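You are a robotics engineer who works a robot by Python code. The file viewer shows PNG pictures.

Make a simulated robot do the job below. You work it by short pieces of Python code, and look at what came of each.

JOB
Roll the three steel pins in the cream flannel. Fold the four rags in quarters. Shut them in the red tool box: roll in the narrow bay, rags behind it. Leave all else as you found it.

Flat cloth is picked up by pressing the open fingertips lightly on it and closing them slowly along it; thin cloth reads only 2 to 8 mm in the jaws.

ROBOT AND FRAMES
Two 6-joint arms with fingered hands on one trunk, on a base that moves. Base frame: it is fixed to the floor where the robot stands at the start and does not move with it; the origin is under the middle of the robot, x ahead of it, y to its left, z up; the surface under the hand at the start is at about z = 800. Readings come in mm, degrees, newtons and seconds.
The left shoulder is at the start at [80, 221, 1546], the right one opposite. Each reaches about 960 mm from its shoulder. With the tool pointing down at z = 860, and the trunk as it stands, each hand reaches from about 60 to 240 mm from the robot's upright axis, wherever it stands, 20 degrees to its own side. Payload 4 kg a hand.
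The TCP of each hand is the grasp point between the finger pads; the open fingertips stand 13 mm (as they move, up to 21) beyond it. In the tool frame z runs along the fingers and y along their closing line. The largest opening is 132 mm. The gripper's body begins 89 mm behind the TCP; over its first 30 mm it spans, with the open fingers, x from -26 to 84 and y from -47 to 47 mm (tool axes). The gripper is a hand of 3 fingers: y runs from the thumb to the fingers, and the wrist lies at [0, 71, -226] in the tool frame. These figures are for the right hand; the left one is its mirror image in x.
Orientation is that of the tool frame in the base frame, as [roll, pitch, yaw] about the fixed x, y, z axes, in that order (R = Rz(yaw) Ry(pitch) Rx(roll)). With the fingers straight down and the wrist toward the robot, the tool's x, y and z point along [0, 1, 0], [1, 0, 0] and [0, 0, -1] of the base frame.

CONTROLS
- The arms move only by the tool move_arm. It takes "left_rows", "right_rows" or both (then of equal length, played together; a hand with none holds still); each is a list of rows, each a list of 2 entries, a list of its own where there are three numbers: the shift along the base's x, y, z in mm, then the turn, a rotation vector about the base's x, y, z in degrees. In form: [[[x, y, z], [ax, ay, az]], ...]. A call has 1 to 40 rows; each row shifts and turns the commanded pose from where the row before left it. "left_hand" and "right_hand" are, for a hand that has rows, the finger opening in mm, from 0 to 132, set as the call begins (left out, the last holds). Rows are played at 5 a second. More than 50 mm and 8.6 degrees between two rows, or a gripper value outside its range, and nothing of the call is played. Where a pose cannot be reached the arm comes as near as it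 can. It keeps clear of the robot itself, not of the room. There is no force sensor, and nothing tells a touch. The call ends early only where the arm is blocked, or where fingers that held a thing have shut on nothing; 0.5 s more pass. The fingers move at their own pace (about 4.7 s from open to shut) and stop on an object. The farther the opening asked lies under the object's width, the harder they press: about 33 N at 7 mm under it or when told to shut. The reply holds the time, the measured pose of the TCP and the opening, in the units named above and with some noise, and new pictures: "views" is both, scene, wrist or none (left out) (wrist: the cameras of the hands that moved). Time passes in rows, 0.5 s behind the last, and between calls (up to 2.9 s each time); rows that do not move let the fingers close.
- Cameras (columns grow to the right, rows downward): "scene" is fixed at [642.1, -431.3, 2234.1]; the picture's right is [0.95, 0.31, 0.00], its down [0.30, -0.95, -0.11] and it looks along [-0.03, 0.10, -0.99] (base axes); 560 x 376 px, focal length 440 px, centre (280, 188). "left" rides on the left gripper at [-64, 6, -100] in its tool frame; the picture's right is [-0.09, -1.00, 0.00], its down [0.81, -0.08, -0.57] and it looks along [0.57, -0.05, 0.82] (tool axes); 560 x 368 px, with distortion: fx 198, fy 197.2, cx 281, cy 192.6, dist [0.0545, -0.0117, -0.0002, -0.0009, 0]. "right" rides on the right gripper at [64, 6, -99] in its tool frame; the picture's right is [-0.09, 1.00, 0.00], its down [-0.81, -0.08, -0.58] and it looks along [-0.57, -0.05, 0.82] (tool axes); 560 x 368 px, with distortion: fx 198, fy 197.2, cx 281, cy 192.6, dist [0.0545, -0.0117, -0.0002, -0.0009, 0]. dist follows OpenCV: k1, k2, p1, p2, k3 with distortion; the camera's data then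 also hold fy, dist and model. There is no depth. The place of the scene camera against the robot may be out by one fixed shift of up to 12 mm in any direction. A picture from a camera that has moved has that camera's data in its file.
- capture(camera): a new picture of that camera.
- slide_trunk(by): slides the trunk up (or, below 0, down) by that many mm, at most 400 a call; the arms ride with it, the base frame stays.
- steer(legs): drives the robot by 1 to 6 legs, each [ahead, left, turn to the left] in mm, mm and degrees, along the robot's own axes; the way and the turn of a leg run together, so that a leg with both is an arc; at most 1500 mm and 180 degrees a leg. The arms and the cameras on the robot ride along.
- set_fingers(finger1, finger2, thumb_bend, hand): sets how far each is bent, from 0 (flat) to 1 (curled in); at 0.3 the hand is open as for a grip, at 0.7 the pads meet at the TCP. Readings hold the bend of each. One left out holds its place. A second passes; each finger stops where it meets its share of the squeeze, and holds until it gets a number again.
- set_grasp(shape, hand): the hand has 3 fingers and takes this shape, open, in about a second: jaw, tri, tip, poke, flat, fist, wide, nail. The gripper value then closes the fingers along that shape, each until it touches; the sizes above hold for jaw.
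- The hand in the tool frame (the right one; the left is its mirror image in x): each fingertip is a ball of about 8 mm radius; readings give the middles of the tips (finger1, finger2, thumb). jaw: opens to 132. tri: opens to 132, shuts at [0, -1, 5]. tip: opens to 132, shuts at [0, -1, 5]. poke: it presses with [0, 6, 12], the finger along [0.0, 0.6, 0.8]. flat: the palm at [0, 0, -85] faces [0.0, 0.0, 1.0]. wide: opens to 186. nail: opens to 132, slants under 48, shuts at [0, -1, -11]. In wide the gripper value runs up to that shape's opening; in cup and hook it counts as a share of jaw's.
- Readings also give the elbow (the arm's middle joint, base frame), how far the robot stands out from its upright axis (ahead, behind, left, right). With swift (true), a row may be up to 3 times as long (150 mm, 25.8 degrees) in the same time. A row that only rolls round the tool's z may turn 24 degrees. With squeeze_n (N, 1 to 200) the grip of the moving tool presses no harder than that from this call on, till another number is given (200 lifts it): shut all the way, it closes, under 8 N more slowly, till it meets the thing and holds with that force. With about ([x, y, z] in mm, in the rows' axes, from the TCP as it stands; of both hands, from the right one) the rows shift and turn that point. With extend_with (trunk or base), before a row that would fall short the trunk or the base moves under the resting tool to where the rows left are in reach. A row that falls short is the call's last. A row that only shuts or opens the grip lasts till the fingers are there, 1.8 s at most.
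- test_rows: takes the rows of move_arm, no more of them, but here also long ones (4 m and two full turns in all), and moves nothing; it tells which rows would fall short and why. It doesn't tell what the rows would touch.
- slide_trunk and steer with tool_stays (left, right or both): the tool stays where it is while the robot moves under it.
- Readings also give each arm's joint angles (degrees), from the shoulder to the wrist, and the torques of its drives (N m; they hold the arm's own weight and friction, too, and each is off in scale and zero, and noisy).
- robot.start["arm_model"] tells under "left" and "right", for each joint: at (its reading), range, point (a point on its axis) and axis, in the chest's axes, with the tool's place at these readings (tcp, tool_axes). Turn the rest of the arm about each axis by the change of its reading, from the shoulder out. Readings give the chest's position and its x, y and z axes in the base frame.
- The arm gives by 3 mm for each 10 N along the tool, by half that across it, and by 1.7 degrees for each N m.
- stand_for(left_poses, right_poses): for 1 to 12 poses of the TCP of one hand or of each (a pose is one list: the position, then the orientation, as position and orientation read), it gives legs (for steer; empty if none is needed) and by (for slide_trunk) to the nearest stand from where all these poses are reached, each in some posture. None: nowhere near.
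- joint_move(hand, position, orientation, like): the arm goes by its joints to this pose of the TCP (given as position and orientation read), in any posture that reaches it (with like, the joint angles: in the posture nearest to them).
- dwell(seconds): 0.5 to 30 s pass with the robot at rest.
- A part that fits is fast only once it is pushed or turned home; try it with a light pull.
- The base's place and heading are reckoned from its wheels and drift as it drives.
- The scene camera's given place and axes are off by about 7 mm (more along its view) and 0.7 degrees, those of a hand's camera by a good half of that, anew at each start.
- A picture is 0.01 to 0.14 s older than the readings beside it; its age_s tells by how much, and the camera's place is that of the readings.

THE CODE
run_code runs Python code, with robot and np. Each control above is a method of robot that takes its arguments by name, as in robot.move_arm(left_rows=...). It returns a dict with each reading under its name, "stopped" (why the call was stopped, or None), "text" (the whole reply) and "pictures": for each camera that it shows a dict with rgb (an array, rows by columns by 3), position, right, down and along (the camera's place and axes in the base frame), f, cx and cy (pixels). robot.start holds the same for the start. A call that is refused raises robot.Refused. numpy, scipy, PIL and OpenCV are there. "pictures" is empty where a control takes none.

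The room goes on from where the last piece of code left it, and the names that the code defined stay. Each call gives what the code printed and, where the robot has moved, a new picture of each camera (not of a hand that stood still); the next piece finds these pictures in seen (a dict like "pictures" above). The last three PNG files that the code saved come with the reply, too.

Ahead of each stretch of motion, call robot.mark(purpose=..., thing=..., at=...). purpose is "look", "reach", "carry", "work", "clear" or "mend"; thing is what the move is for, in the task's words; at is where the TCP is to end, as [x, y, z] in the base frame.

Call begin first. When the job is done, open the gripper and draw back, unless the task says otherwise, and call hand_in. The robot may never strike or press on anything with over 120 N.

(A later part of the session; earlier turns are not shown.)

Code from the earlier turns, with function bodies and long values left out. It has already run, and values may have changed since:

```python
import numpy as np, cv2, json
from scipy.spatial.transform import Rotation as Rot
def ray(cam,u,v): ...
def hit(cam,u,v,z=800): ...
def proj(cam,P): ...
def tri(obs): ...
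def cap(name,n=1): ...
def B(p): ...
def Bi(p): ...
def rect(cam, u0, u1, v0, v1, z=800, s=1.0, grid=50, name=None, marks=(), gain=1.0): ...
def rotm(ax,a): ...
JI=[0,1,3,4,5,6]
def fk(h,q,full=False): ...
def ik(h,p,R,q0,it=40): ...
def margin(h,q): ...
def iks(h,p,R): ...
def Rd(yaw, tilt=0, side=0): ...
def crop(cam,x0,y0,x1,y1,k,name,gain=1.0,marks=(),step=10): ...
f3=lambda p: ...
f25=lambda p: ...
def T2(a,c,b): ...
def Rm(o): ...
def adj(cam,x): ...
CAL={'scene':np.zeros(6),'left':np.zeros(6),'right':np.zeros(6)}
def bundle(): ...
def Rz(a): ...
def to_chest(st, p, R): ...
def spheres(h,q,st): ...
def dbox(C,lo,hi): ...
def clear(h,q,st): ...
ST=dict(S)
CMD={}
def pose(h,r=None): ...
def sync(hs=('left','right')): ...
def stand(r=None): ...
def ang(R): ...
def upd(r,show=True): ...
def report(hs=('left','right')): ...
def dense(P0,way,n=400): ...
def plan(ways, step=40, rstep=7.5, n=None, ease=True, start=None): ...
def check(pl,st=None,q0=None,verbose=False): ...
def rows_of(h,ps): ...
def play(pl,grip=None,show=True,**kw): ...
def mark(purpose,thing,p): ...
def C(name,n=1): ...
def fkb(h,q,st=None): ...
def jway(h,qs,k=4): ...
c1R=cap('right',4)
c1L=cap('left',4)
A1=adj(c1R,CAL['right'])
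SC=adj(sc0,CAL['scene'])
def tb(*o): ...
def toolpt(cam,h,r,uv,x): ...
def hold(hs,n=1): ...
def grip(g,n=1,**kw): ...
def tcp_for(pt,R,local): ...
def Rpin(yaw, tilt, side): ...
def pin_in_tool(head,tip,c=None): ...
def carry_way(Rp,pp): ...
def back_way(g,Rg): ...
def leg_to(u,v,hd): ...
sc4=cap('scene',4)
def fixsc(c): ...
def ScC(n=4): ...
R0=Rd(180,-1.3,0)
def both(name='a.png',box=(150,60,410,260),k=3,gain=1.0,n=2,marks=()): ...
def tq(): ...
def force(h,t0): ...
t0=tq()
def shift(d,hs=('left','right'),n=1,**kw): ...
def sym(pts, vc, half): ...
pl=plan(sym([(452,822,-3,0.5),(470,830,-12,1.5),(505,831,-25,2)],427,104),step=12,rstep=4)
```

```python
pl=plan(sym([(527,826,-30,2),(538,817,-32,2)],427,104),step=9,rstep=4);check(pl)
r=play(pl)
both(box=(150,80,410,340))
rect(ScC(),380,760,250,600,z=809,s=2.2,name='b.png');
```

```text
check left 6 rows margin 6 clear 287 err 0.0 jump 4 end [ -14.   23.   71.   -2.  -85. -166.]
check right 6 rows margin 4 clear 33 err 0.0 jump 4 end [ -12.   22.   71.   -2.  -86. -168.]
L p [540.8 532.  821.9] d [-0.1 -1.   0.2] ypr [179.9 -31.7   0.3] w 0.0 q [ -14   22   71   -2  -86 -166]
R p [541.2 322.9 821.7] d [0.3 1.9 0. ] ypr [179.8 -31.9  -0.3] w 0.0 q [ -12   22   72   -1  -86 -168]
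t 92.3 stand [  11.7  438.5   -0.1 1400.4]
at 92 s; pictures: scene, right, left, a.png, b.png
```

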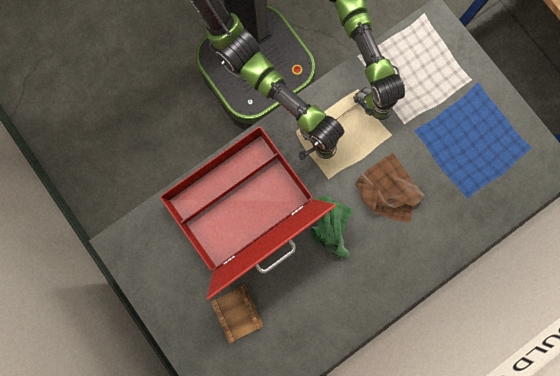

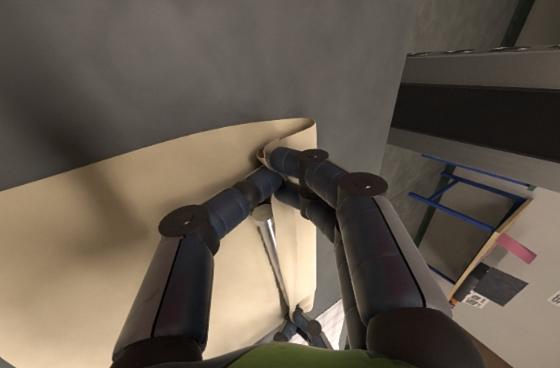

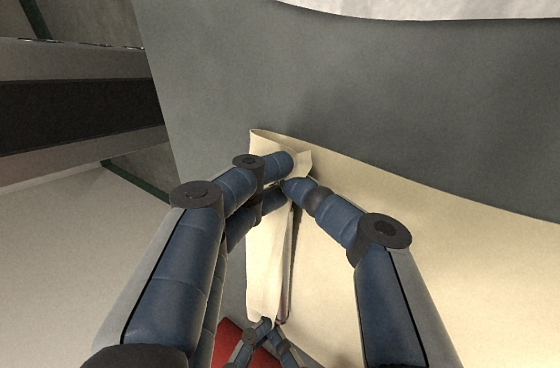

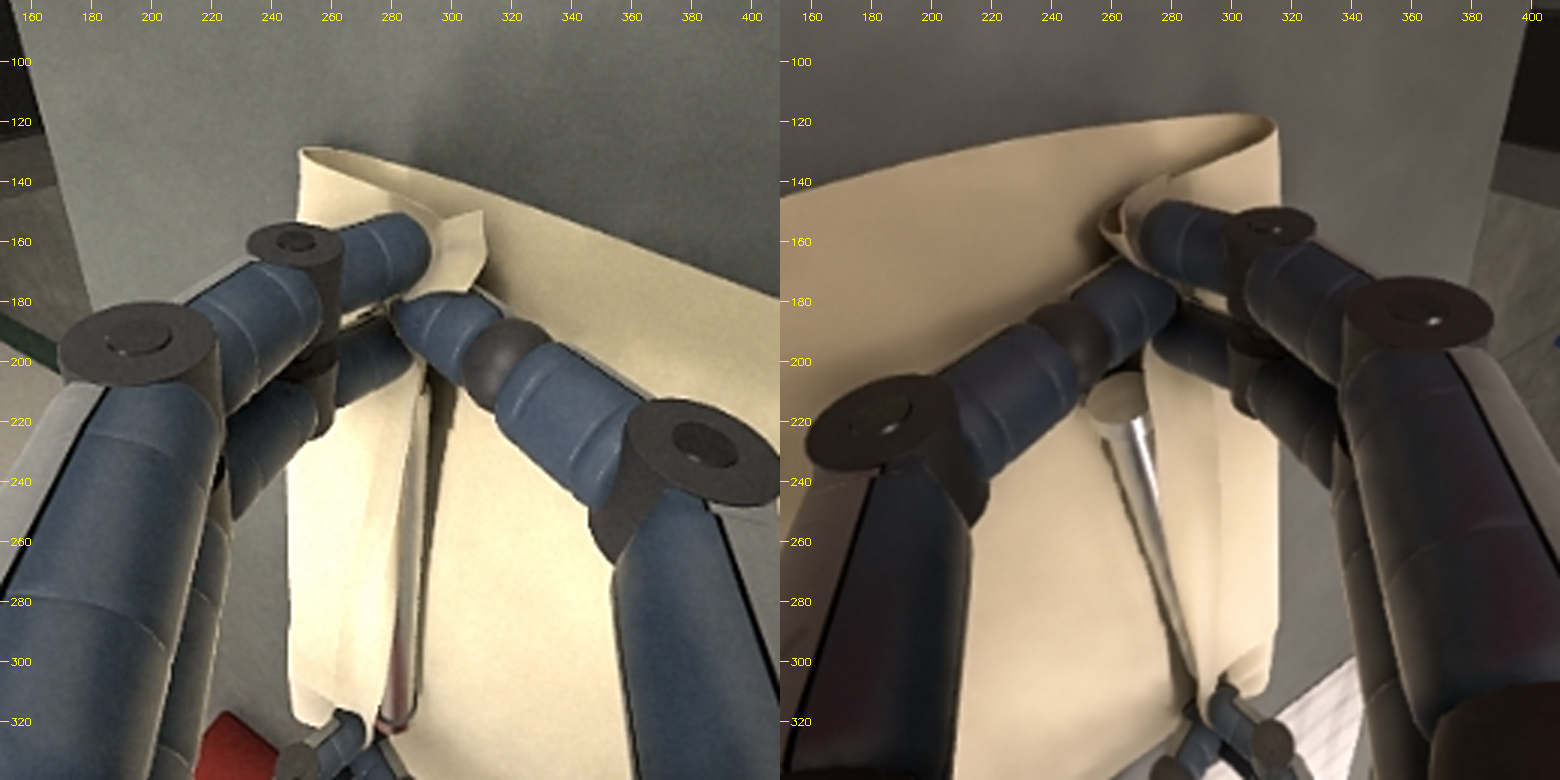

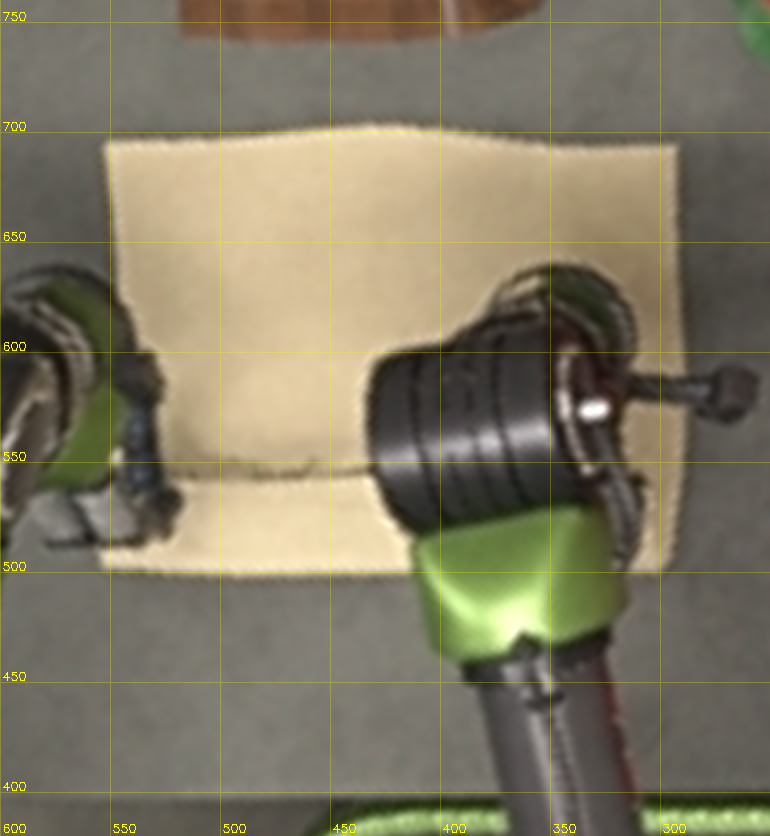

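```python
r=play(plan(sym([(547,817,-32,1)],427,104),step=9),show=False)
mark('clear','cream flannel',(560,322,850))
r=grip({'left':18,'right':18},show=False)
pl=plan(sym([(556,835,-28,1),(585,858,-18,1)],427,104),step=18);check(pl)
r=play(pl,grip={'left':26,'right':26})
both(box=(130,60,430,330))
rect(ScC(),380,760,250,600,z=809,s=2.2,name='b.png');
```

```text
check left 5 rows margin 6 clear 286 err 0.0 jump 4 end [ -14.   21.   81.   -5.  -81. -166.]
check right 5 rows margin 4 clear 37 err 0.0 jump 4 end [ -12.   20.   82.   -4.  -81. -168.]
L p [586.4 531.9 861.9] d [-0.3 -0.1 -1.3] ypr [179.9 -18.   -0.2] w 24.5 q [ -14   21   82   -6  -81 -166]
R p [586.3 322.8 862. ] d [-0.4  0.8 -1.2] ypr [179.7 -18.2  -0.2] w 26.9 q [ -12   20   83   -4  -81 -168]
t 96.3 stand [  11.7  438.5   -0.1 1400.4]
at 96 s; pictures: scene, right, left, a.png, b.png
```

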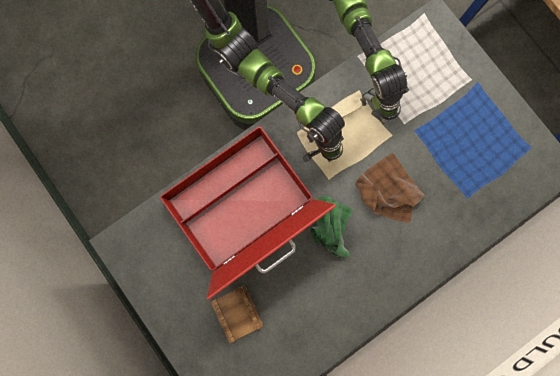

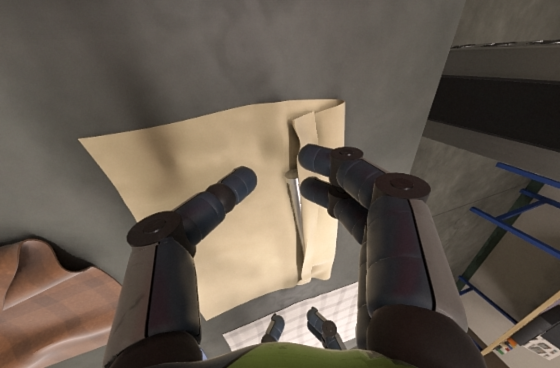

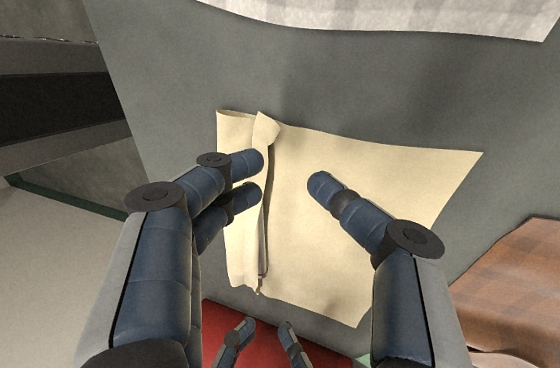

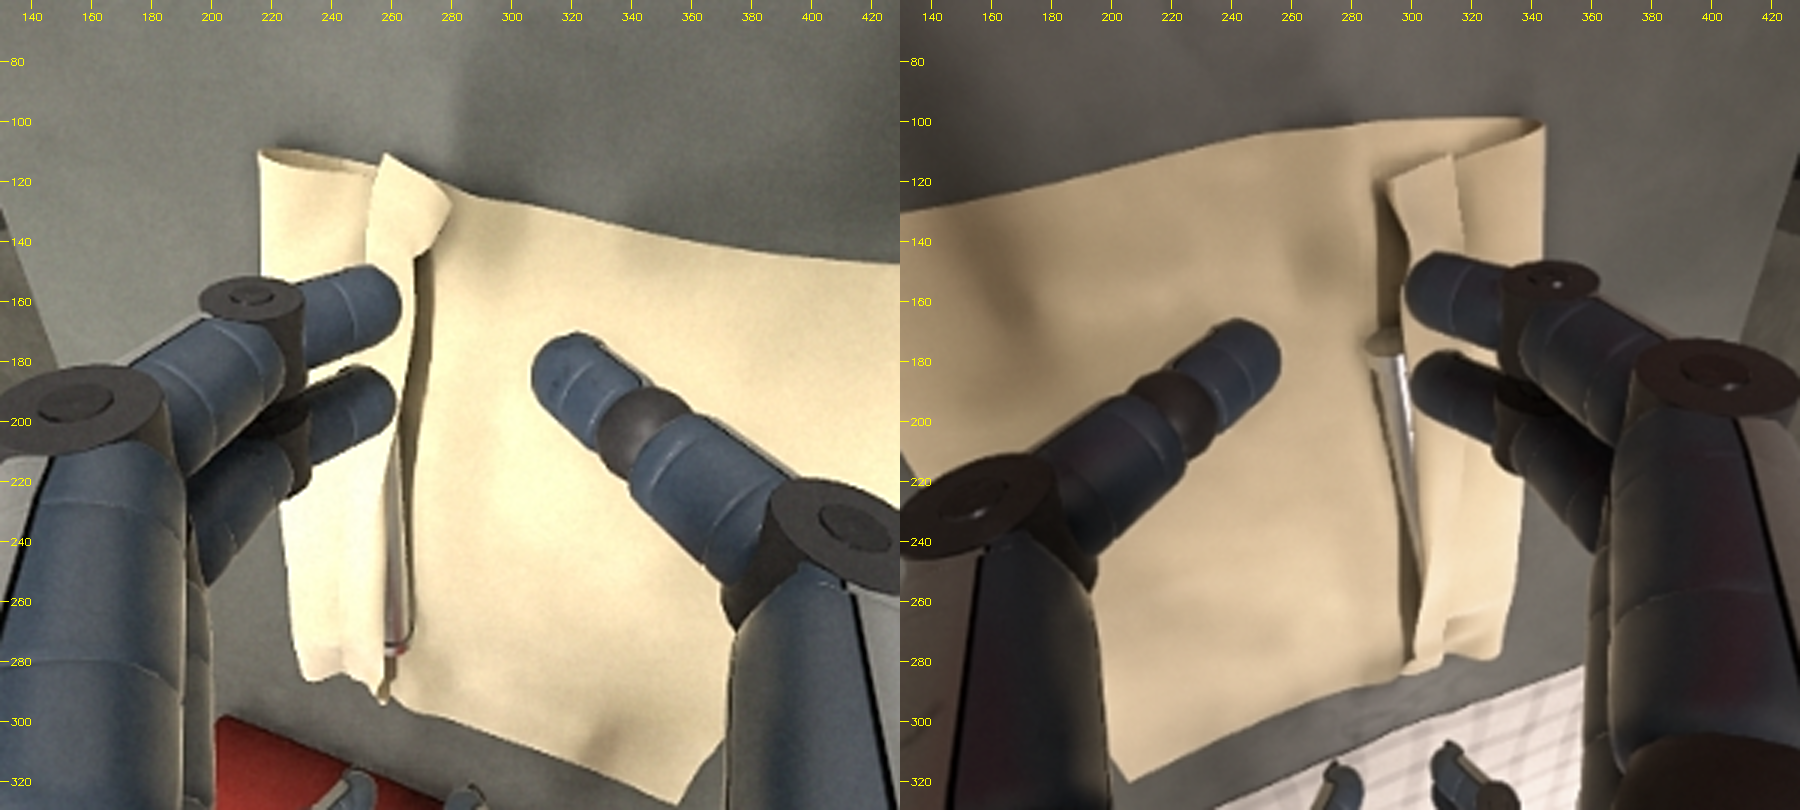

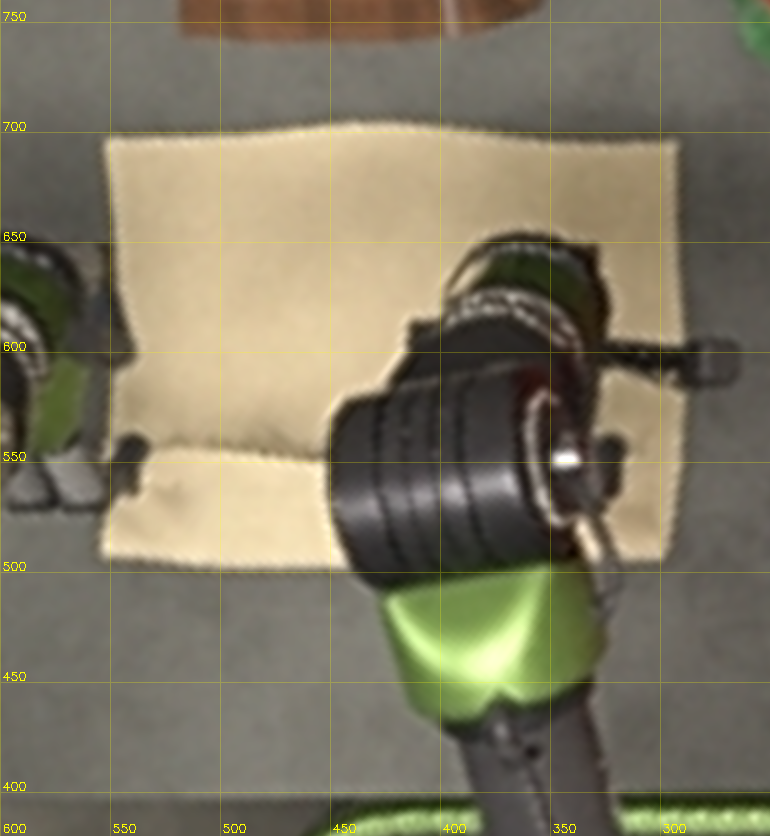

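```python
crop(c1R,330,30,560,270,5,'a.png',1.5,step=10)
crop(sc4,150,115,345,285,7,'b.png',1.3,step=10)
crop(c1L,0,60,160,300,5,'c.png',1.5,step=10);
```

```text
at 96 s; pictures: a.png, b.png, c.png
```

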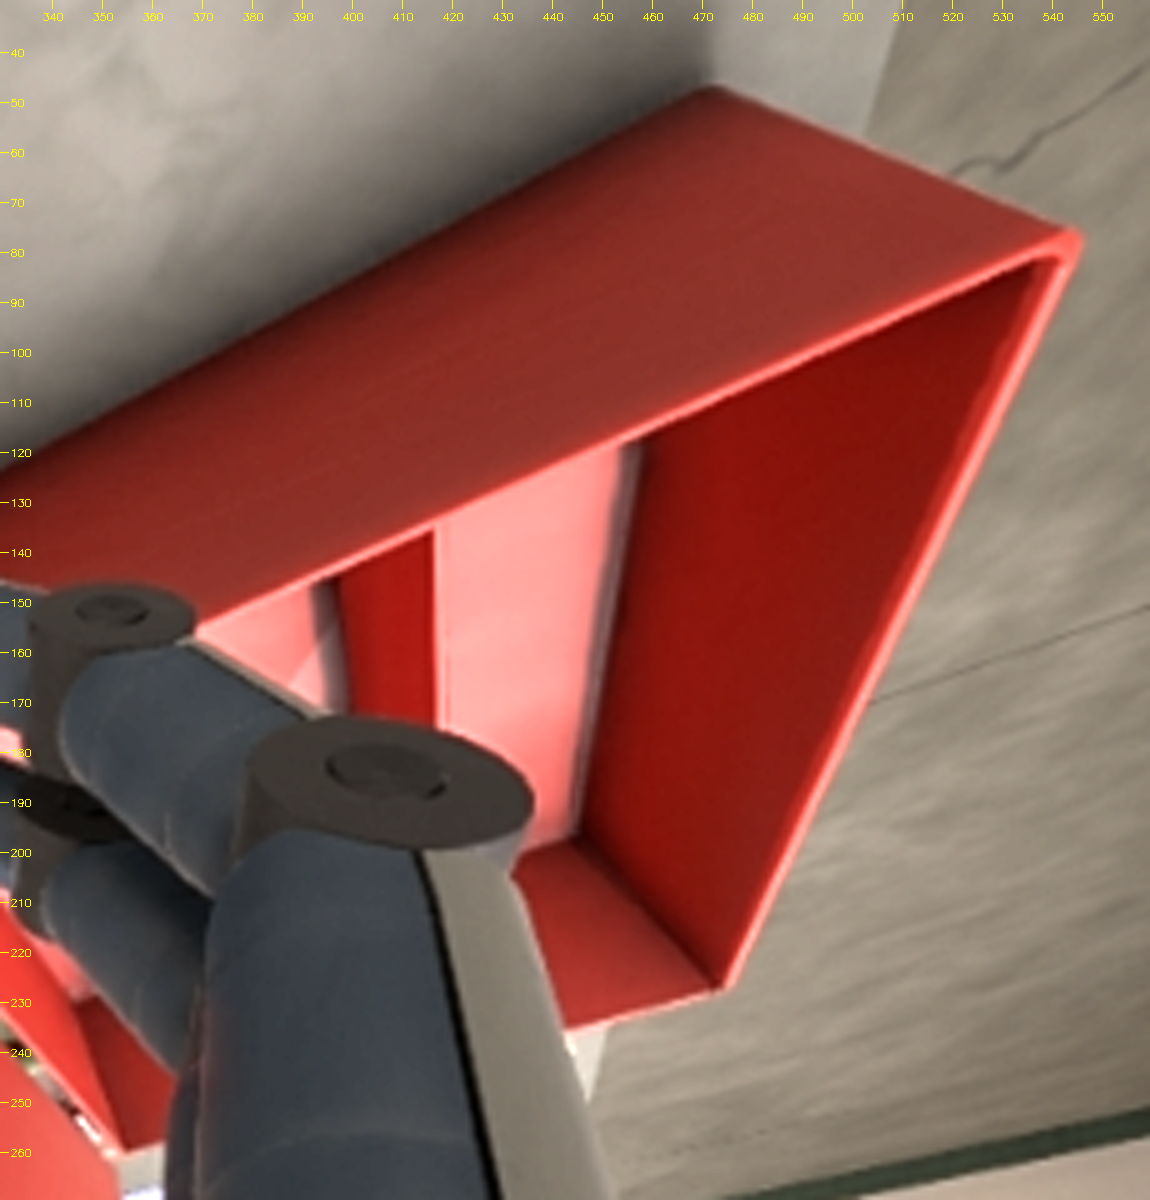

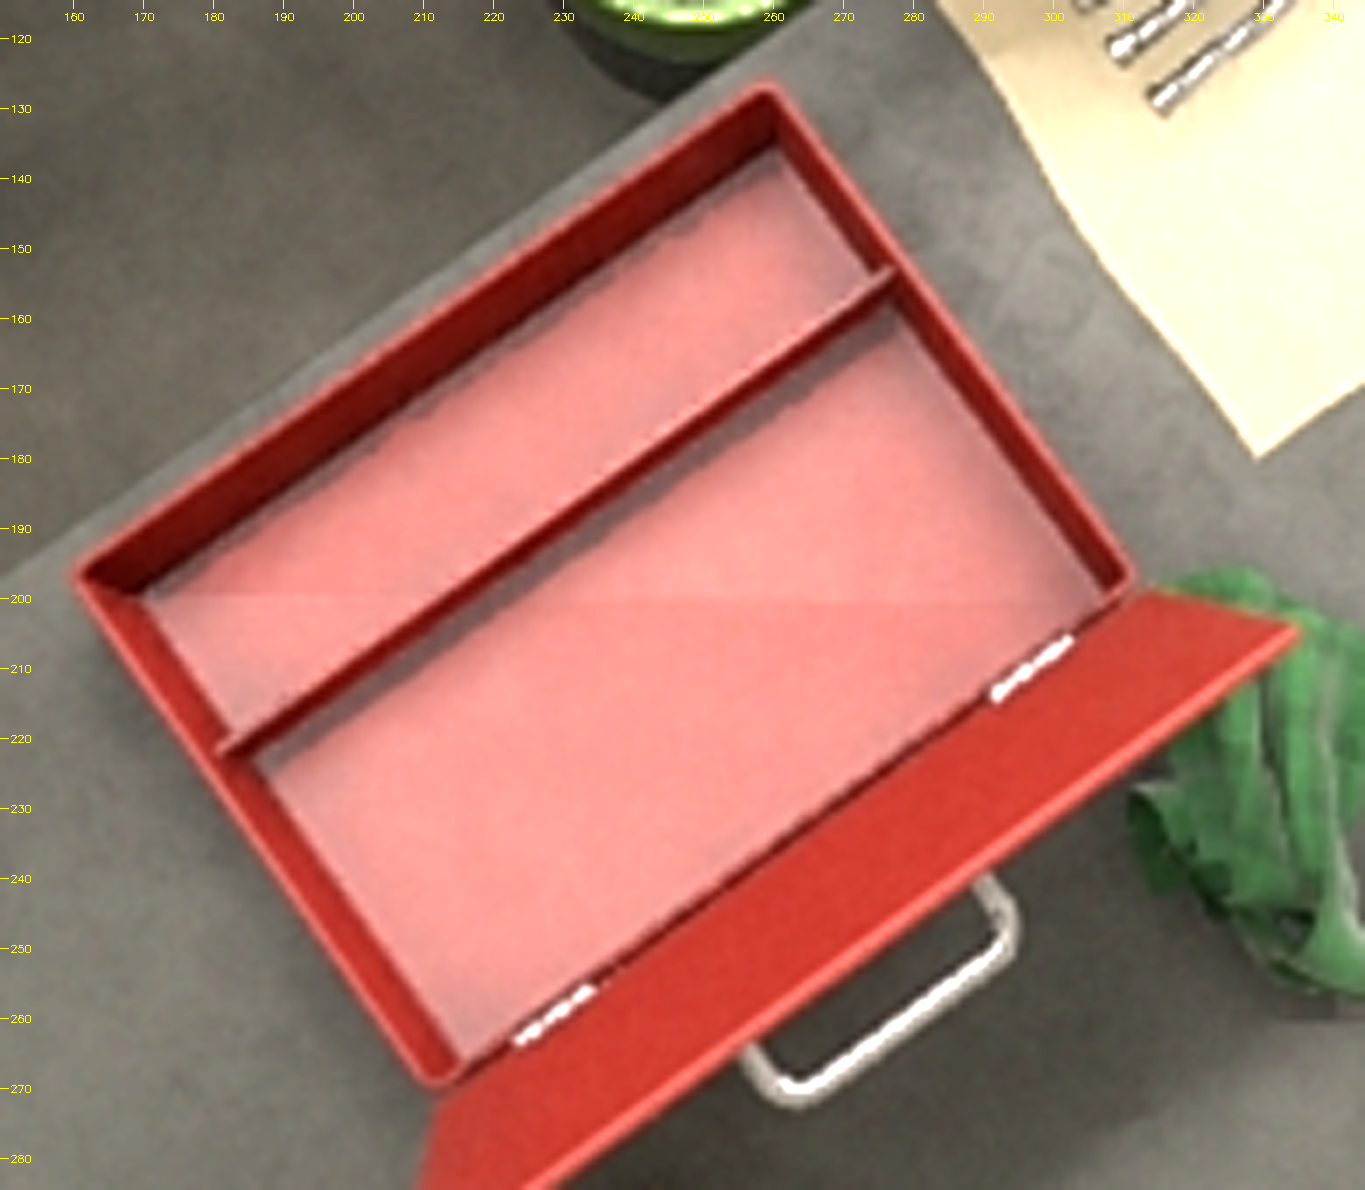

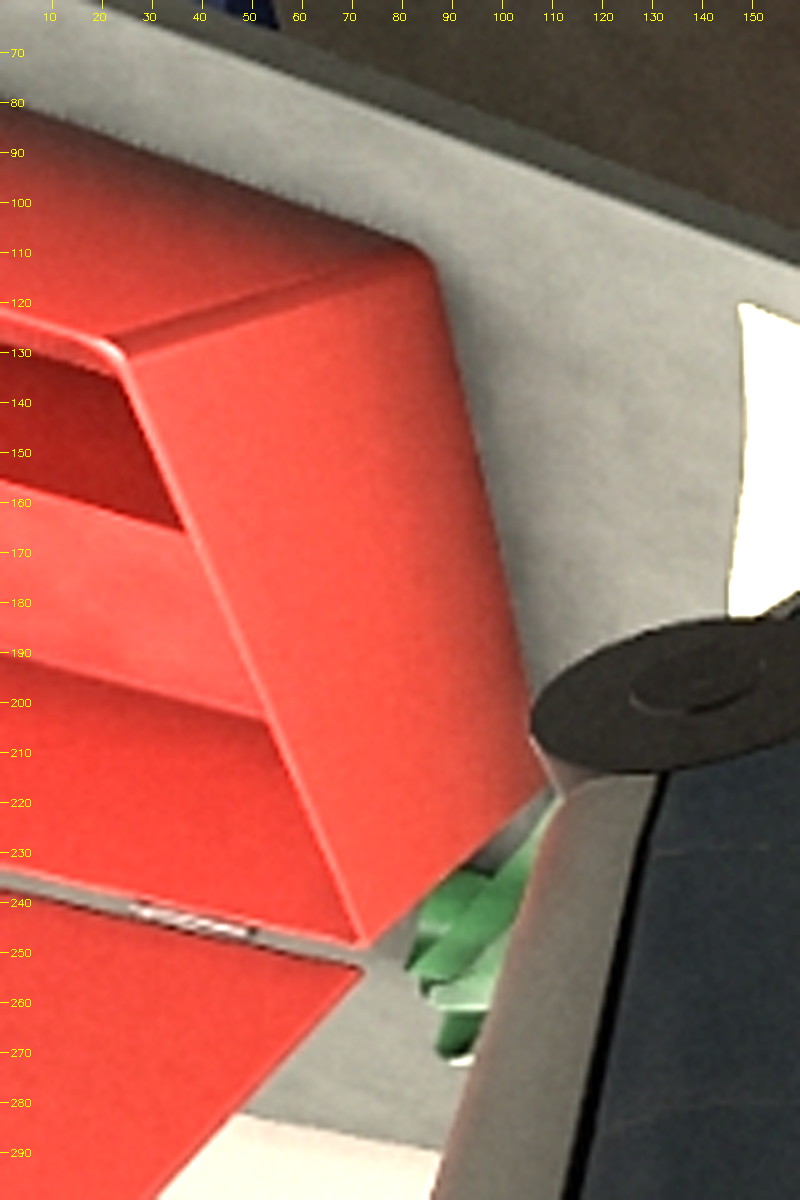

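```python
A1L=adj(c1L,CAL['left'])
print('rim FR',tb((A1,543,78),(SC,161.3,197)))
print('rim FL',tb((A1,474.5,227),(SC,259,127),(A1L,23,129.5)))
print('rim BL',tb((A1,354,259.5),(SC,311,197.8),(A1L,72.5,248.5)))
print('rim BR',tb((A1,294,190.5),(SC,211.5,269)))
print('floor FL',tb((A1,445,197),(SC,261,136)))
print('floor FR',Bi(hit(SC,170.5,199.5,804)),'floor BR',Bi(hit(SC,215.5,265.5,804)))
print('div bottom',Bi(hit(SC,278,159,804)),Bi(hit(SC,186,223.5,804)),Bi(hit(A1,397.5,146,804)),Bi(hit(A1,400,170,804)))
for z in (850,860,870,880):
    print(z,'div top',Bi(hit(SC,276.5,153,z)),Bi(hit(SC,181,221.3,z)),Bi(hit(A1,417,137,z)),Bi(hit(A1,417.5,170,z)))
```

```text
rim FR (array([ 444.7, -176.9,  896.2]), [2.8, 2.8])
rim FL (array([438.2, 193.7, 895.3]), [2.3, 1.2, 1.9])
rim BL (array([712.1, 197.4, 895.9]), [3.0, 1.3, 2.6])
rim BR (array([ 716.3, -171.1,  896. ]), [0.6, 0.6])
floor FL (array([443.8, 192.9, 802.8]), [1.0, 1.0])
floor FR [ 449.2 -170.5  804. ] floor BR [ 710.3 -169.1  804. ]
div bottom [541.2 194.7 804. ] [ 543.6 -172.3  804. ] [538.7 -65.7 804. ] [538.6   8.  804. ]
850 div top [529.7 197.2 850. ] [ 536.  -174.3  850. ] [ 529.1 -119.3  850. ] [528.4 -37.1 850. ]
860 div top [531.4 196.1 860. ] [ 537.7 -172.7  860. ] [ 534.  -130.6  860. ] [533.4 -52.  860. ]
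870 div top [533.1 195.  870. ] [ 539.4 -171.1  870. ] [ 538.9 -141.9  870. ] [538.3 -66.8 870. ]
880 div top [534.8 194.  880. ] [ 541.1 -169.5  880. ] [ 543.8 -153.3  880. ] [543.2 -81.6 880. ]
at 96 s; pictures: none, as the robot has not moved
```

```python
cL=C('left',3);cR=C('right',3)
def sub(cam,uv,w=4):
    g=cv2.cvtColor(cam['rgb'],cv2.COLOR_RGB2GRAY).astype(np.float32)
    return cv2.cornerSubPix(g,np.array([[uv]],np.float32),(w,w),(-1,-1),(3,30,.01))[0,0]
a=sub(cL,(482,152));b=sub(cR,(78,139));a2=sub(cR,(207,320));b2=sub(cL,(355,328))
print(a,b,a2,b2)
print('far left',Bi(hit(cL,*a,802)),tb((cL,*a),(cR,*a2)));print('far right',Bi(hit(cR,*b,802)),tb((cR,*b),(cL,*b2)))
print('far pin head',Bi(hit(cR,291,174,810)))
rect(cR,470,730,270,580,z=815,s=3,name='a.png');rect(cL,470,730,270,580,z=815,s=3,name='b.png');
```

```text
[483.1 152.1] [ 77.2 138.4] [206.  320.5] [355.  328.1]
far left [698.4 554.  802. ] (array([696.3, 554.2, 801.9]), [1.9, 1.9])
far right [693.4 293.2 802. ] (array([694.5, 293.4, 801.7]), [0.9, 0.9])
far pin head [557.2 351.9 810. ]
at 96 s; pictures: a.png, b.png
```

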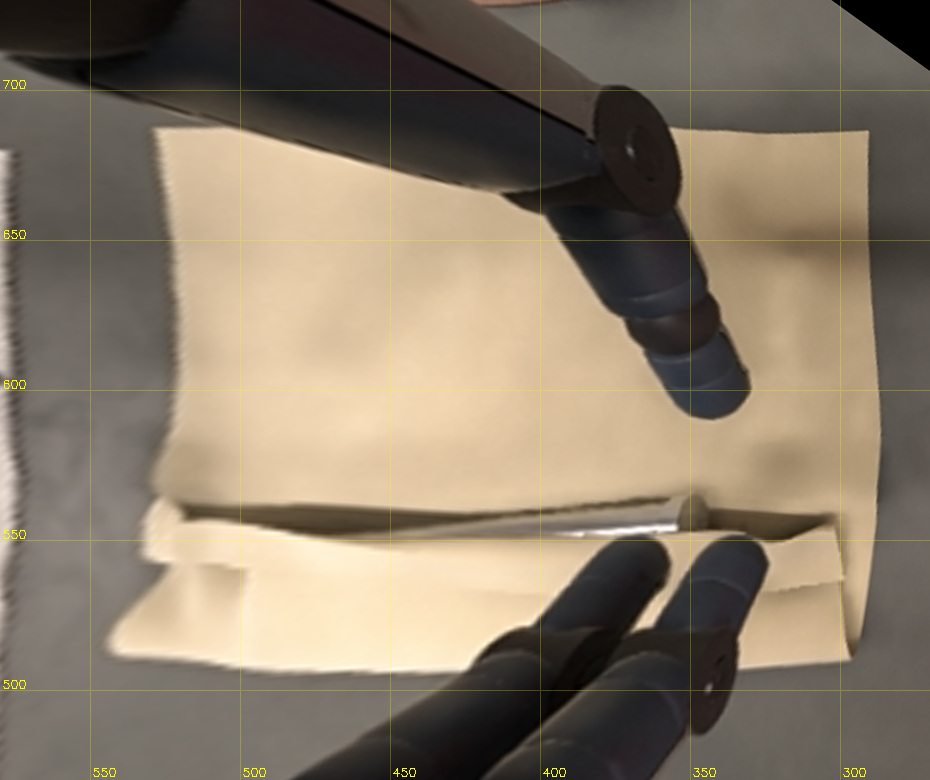

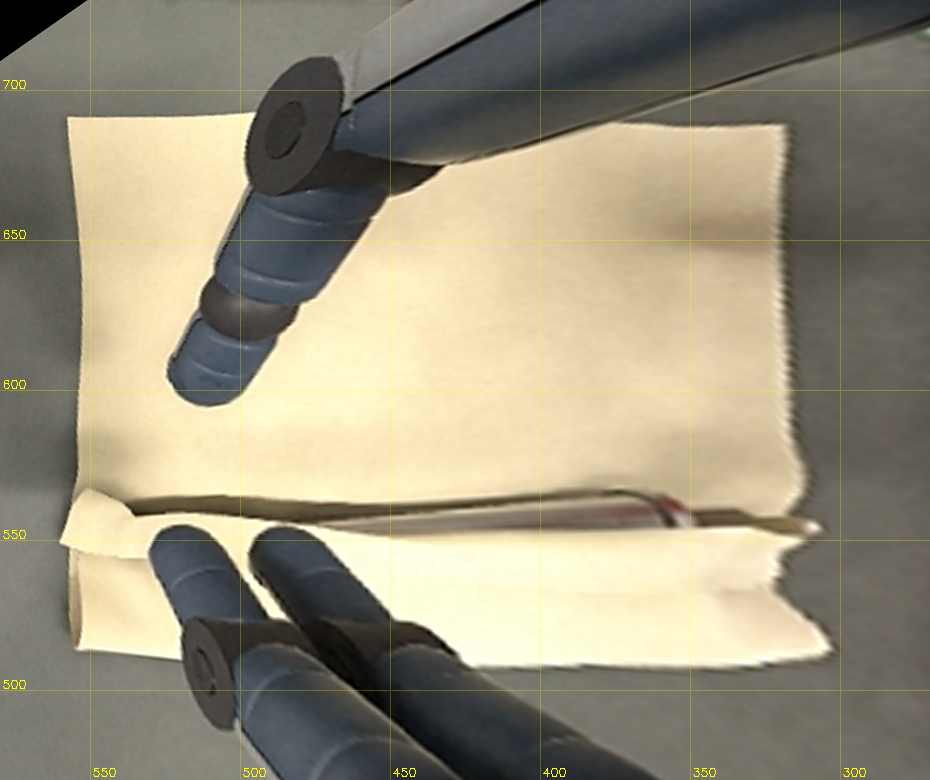

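```python
ZP=812.8
def ydir(yaw): return np.array([np.cos(np.radians(yaw)),np.sin(np.radians(yaw)),0])
cor={'right':np.array([694.5,293.4,0]),'left':np.array([697,554,0])};YW={'right':135,'left':-135}
G={h:cor[h]+ydir(YW[h])*27.5+[0,0,ZP] for h in cor};RG={h:Rd(YW[h],-1.3,0) for h in cor}
mark('reach','cream flannel, far corners',G['right'])
pl=plan({h:[(G[h]+[-12,0,28],RG[h]),(G[h]+[0,0,6],RG[h])] for h in G},step=25);check(pl)
pl={h:pl[h]+[(G[h]+[0,0,2],RG[h]),(G[h],RG[h])] for h in G}
t0=tq()
r=play(pl)
both()
```

```text
check right 10 rows margin 7 clear 48 err 0.0 jump 8 end [ -15.   29.   60.  -35.  -71. -114.]
check left 10 rows margin 9 clear 236 err 0.0 jump 8 end [ -17.   31.   57.  -36.  -71. -111.]
R p [675.7 313.3 814.4] d [0.6 0.5 1.6] ypr [134.9  -0.9  -0.2] w 26.9 q [ -15   29   60  -36  -70 -113]
L p [677.8 534.1 814.2] d [ 0.3 -0.5  1.4] ypr [-134.9   -0.9   -0.1] w 26.6 q [ -18   31   56  -36  -71 -110]
t 99.3 stand [  11.6  438.6   -0.1 1400.5]
at 99 s; pictures: scene, right, left, a.png
```

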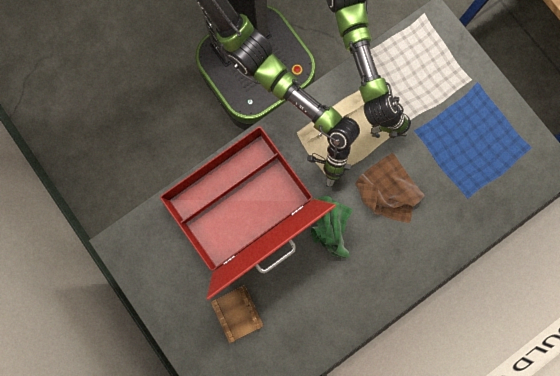

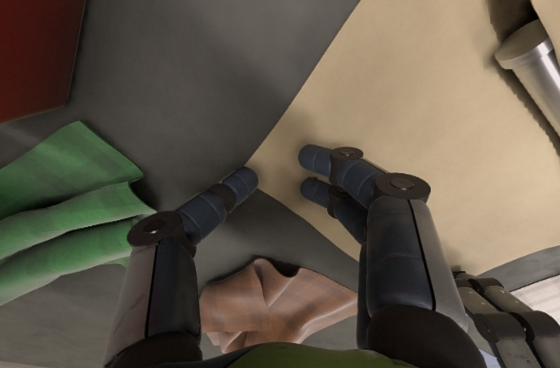

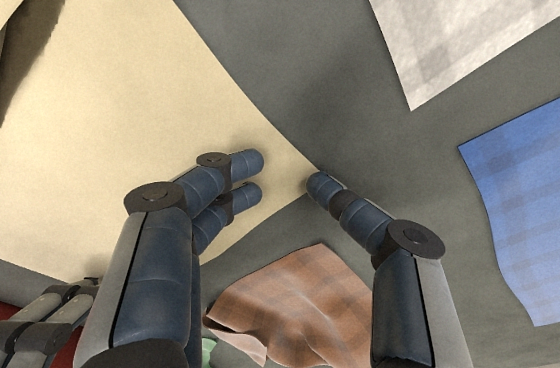

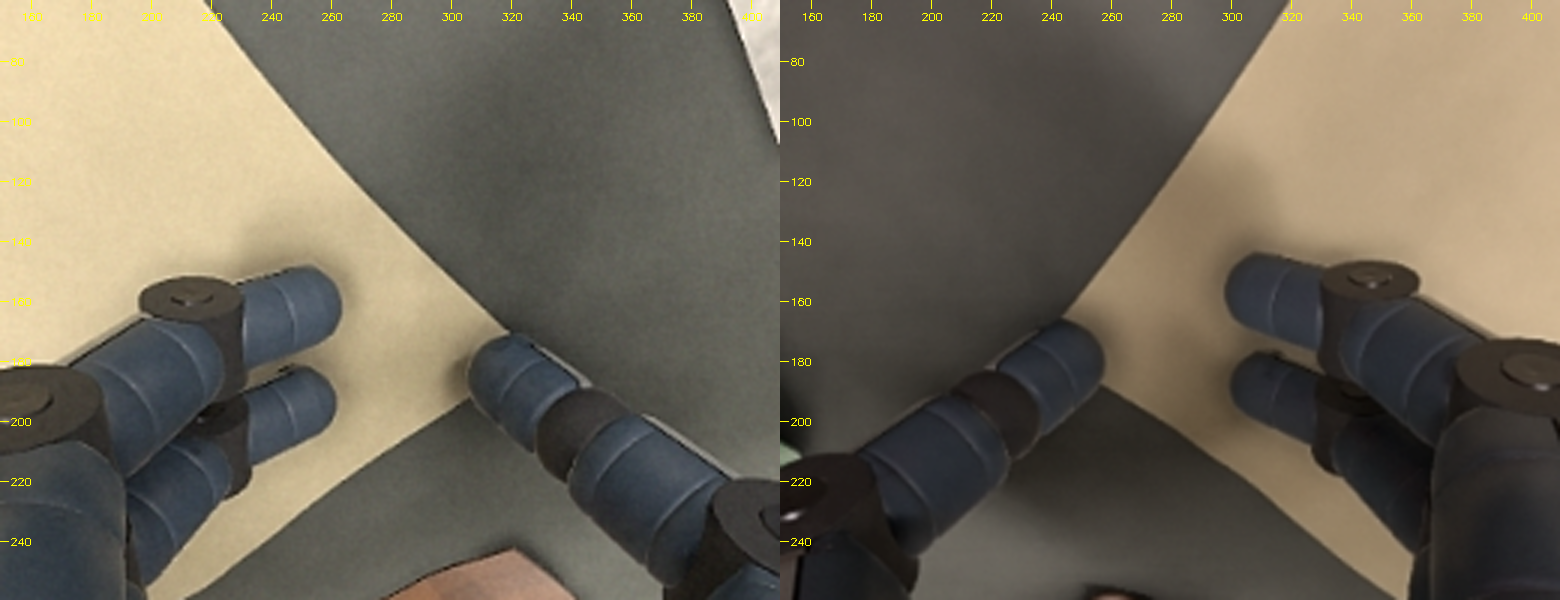

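```python
r=shift({h:ydir(YW[h])*12 for h in YW},n=4,grip={'left':0,'right':0},squeeze_n=20)
print(ST['left_fingertips'],ST['right_fingertips'])
both(box=(190,100,370,250),k=4)
```

```text
L p [669.6 525.7 815.4] d [ 0.5 -0.3  2.6] ypr [-134.9   -0.9    0. ] w 0.0 q [ -19   30   58  -37  -72 -109]
R p [667.2 322.4 815. ] d [0.6 1.1 2.2] ypr [134.9  -1.   -0.3] w 0.0 q [ -16   28   62  -35  -71 -112]
t 100.8 stand [  11.6  438.6   -0.1 1400.5]
[[-12.3, 4.6, 6.0], [12.2, 5.0, 6.3], [0.4, -8.6, 4.5]] [[11.4, 5.7, 6.3], [-11.8, 5.2, 6.0], [0.9, -6.9, 4.0]]
at 101 s; pictures: scene, right, left, a.png
```

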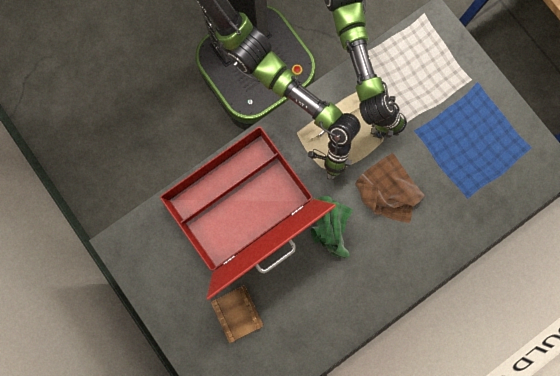

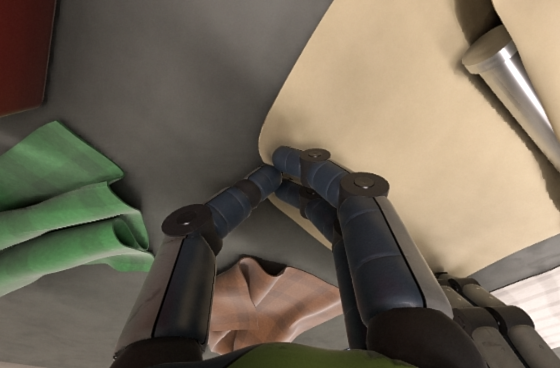

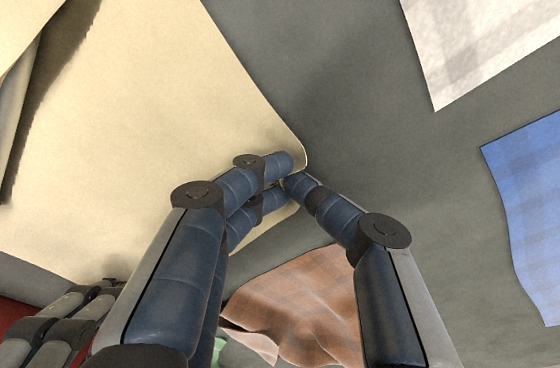

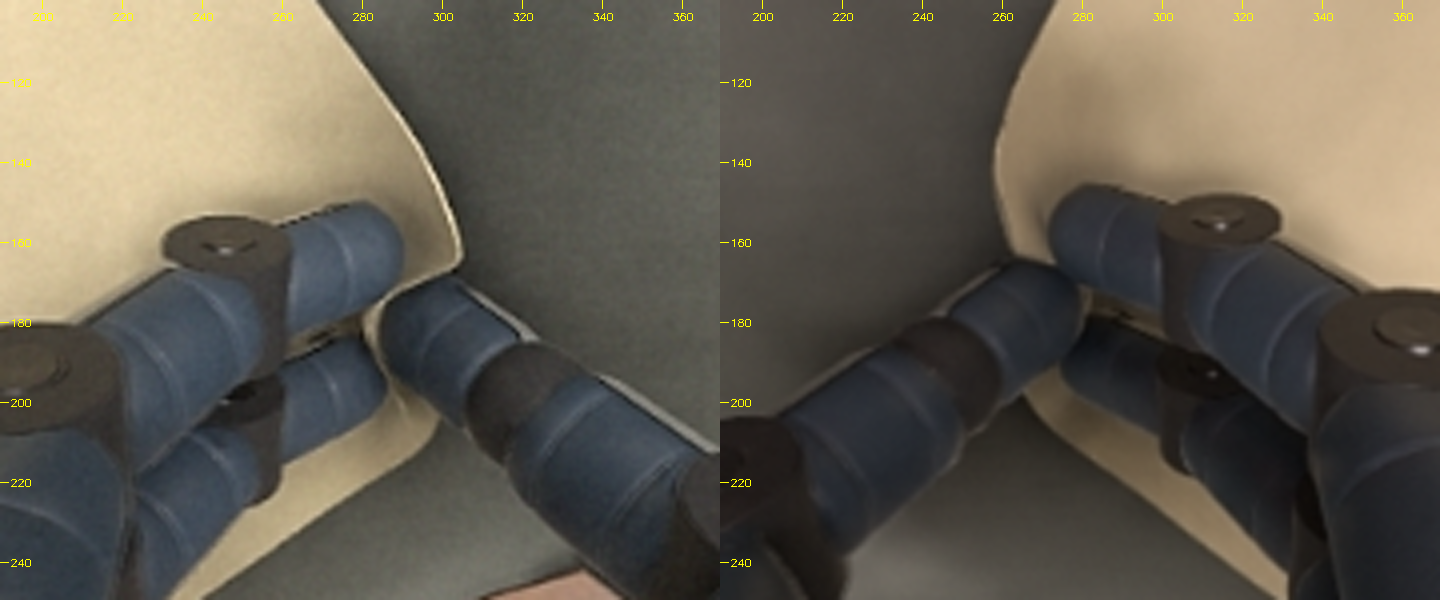

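```python
def Rv(a): return Rot.from_euler('y',-a,degrees=True).as_matrix()   # +a: fingers point ahead
def Ru(a): return Rot.from_euler('x',a,degrees=True).as_matrix()    # +a: fingers point left
PL=np.array([0,-1,5.5])
def pinch(h): return CMD[h][0]+CMD[h][1]@PL
def arc(pts,vs,Rb):
    W={}
    for h in vs:
        s=1 if h=='right' else -1;W[h]=[]
        for u,z,phi,lean in pts:
            R=Rv(phi)@Ru(s*lean)@Rb[h];W[h].append((tcp_for((u,vs[h],z),R,PL),R))
    return W
mark('work','cream flannel round the pins',(455,320,828))
vs={'right':319,'left':529}
W=arc([(655,840,4,3),(615,880,12,7),(555,897,22,10),(500,878,32,10),(468,845,38,10)],vs,RG)
pl=plan(W,step=25,rstep=6);check(pl)
print(robot.test_rows(left_rows=rows_of('left',pl['left']),right_rows=rows_of('right',pl['right']))['text'])
r=play(pl)
both(box=(60,20,500,330),k=2)
rect(ScC(),380,760,250,600,z=809,s=2.2,name='b.png');
```

```text
check right 13 rows margin 29 clear 52 err 0.0 jump 9 end [-30. -24. 114. -60. -52. -73.]
check left 13 rows margin 31 clear 239 err 0.0 jump 9 end [-35. -22. 113. -62. -57. -71.]
every row is in reach
left fingertips at the last pose, as now bent (base frame): [[689.0, 149.0, 836.0], [688.0, 129.0, 849.0], [698.0, 141.0, 847.0]]
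right fingertips at the last pose, as now bent (base frame): [[556.0, -25.0, 836.0], [575.0, -23.0, 851.0], [566.0, -30.0, 847.0]]
R p [463.8 319.4 848.2] d [-0.3  0.8 -0.8] ypr [145.5  22.5 -32. ] w 0.0 q [-30 -24 114 -61 -52 -73]
L p [463.7 528.9 848.2] d [-0.4 -0.5 -0.8] ypr [-145.    22.1   32.2] w 0.0 q [-35 -22 112 -62 -58 -71]
t 104.6 stand [  11.7  438.5   -0.1 1400.4]
at 105 s; pictures: scene, right, left, a.png, b.png
```

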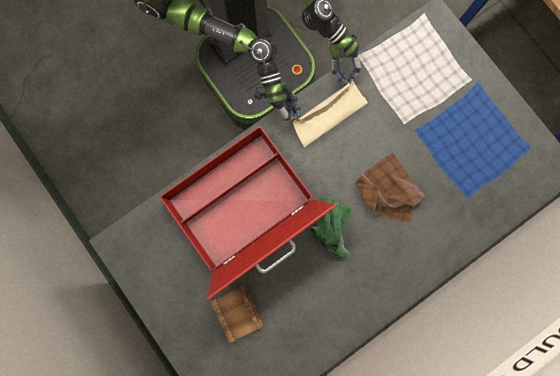

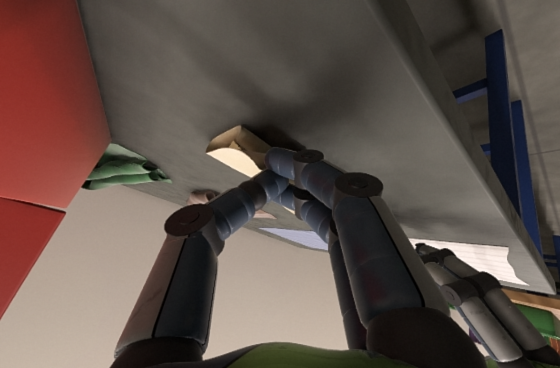

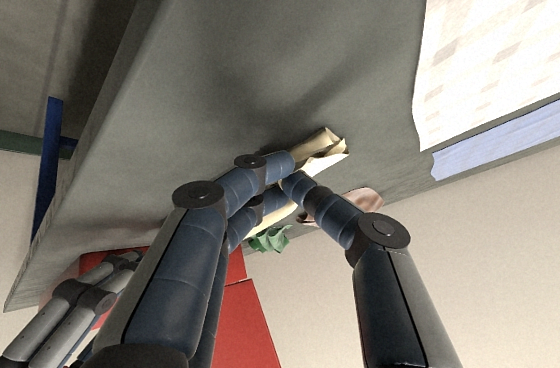

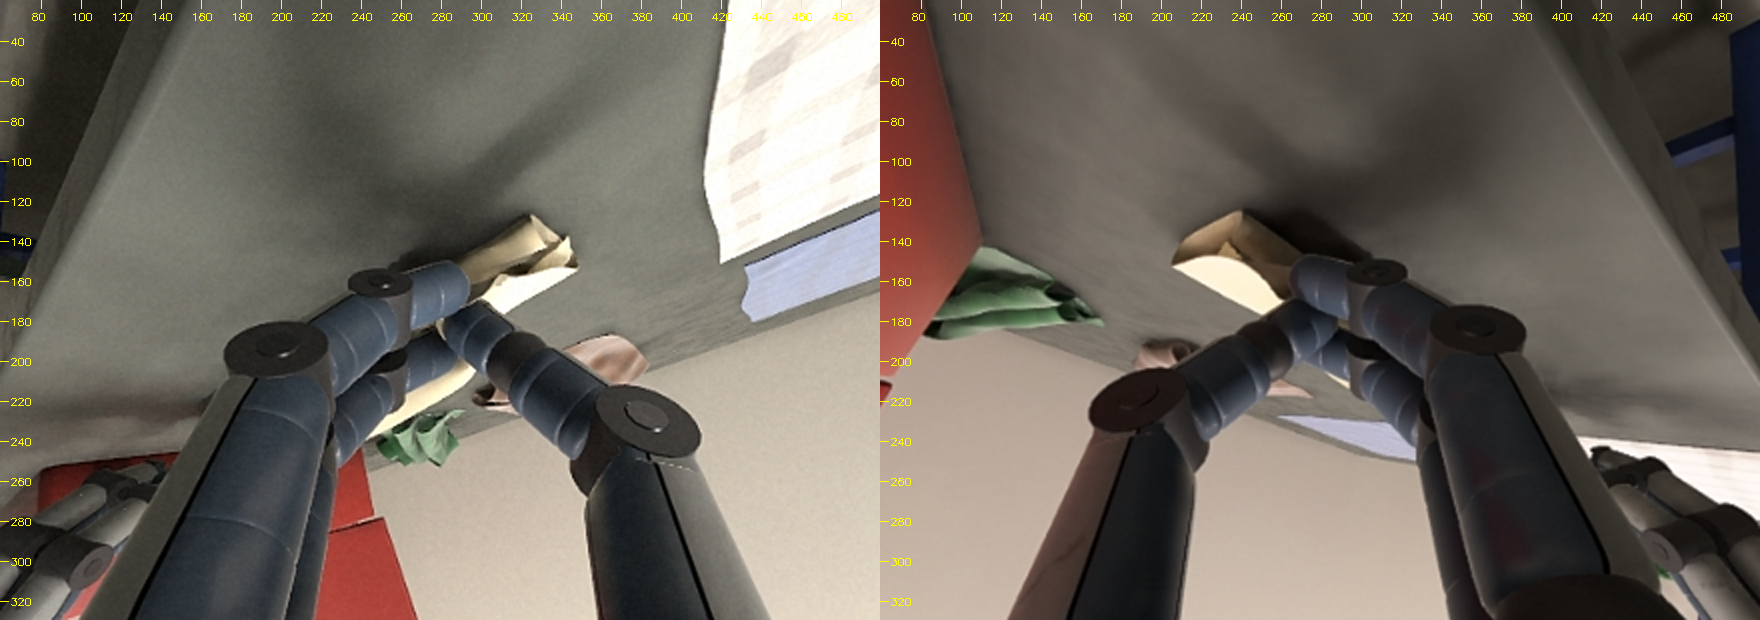

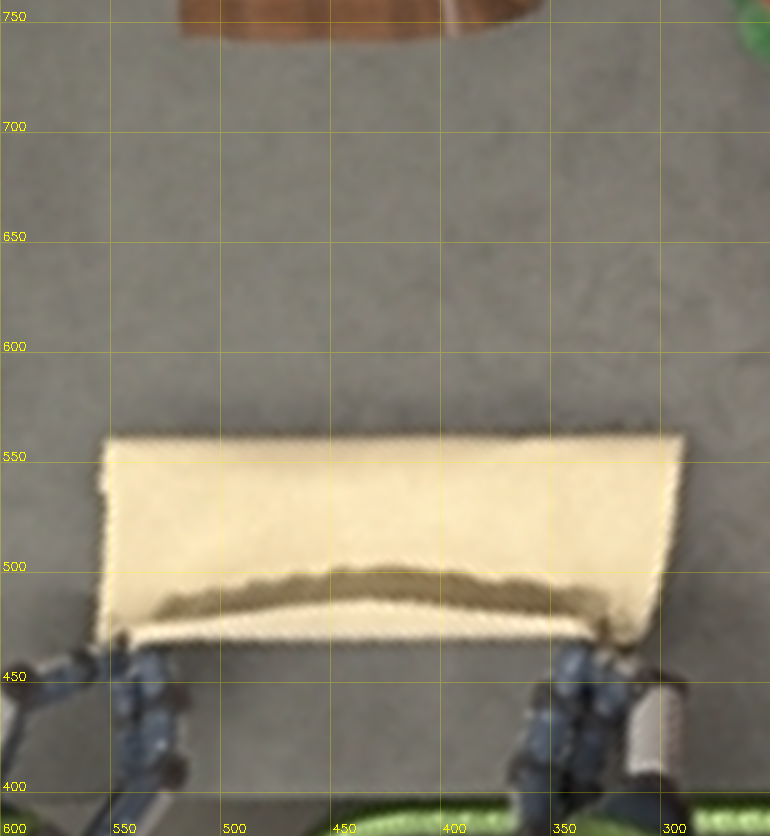

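```python
vs={'right':320,'left':528}
pl=plan(arc([(453,829,50,10)],vs,RG),step=10,rstep=5);check(pl)
r=play(pl)
both(box=(150,90,410,260),k=3,gain=1.1)
rect(ScC(6),380,620,250,600,z=812,s=3,name='b.png');
```

```text
check right 5 rows margin 34 clear 60 err 0.0 jump 8 end [-37. -28. 106. -84. -53. -45.]
check left 5 rows margin 35 clear 292 err 0.0 jump 8 end [-42. -26. 105. -82. -59. -45.]
R p [447.9 320.7 831.8] d [-0.4  1.1 -0.3] ypr [152.6  34.9 -38.3] w 0.0 q [-36 -28 106 -84 -53 -45]
L p [447.6 528.3 831.8] d [-0.8 -0.  -0.3] ypr [-152.2   34.6   38.3] w 0.0 q [-43 -25 105 -82 -60 -46]
t 106.1 stand [  11.7  438.5   -0.1 1400.4]
at 106 s; pictures: scene, right, left, a.png, b.png
```

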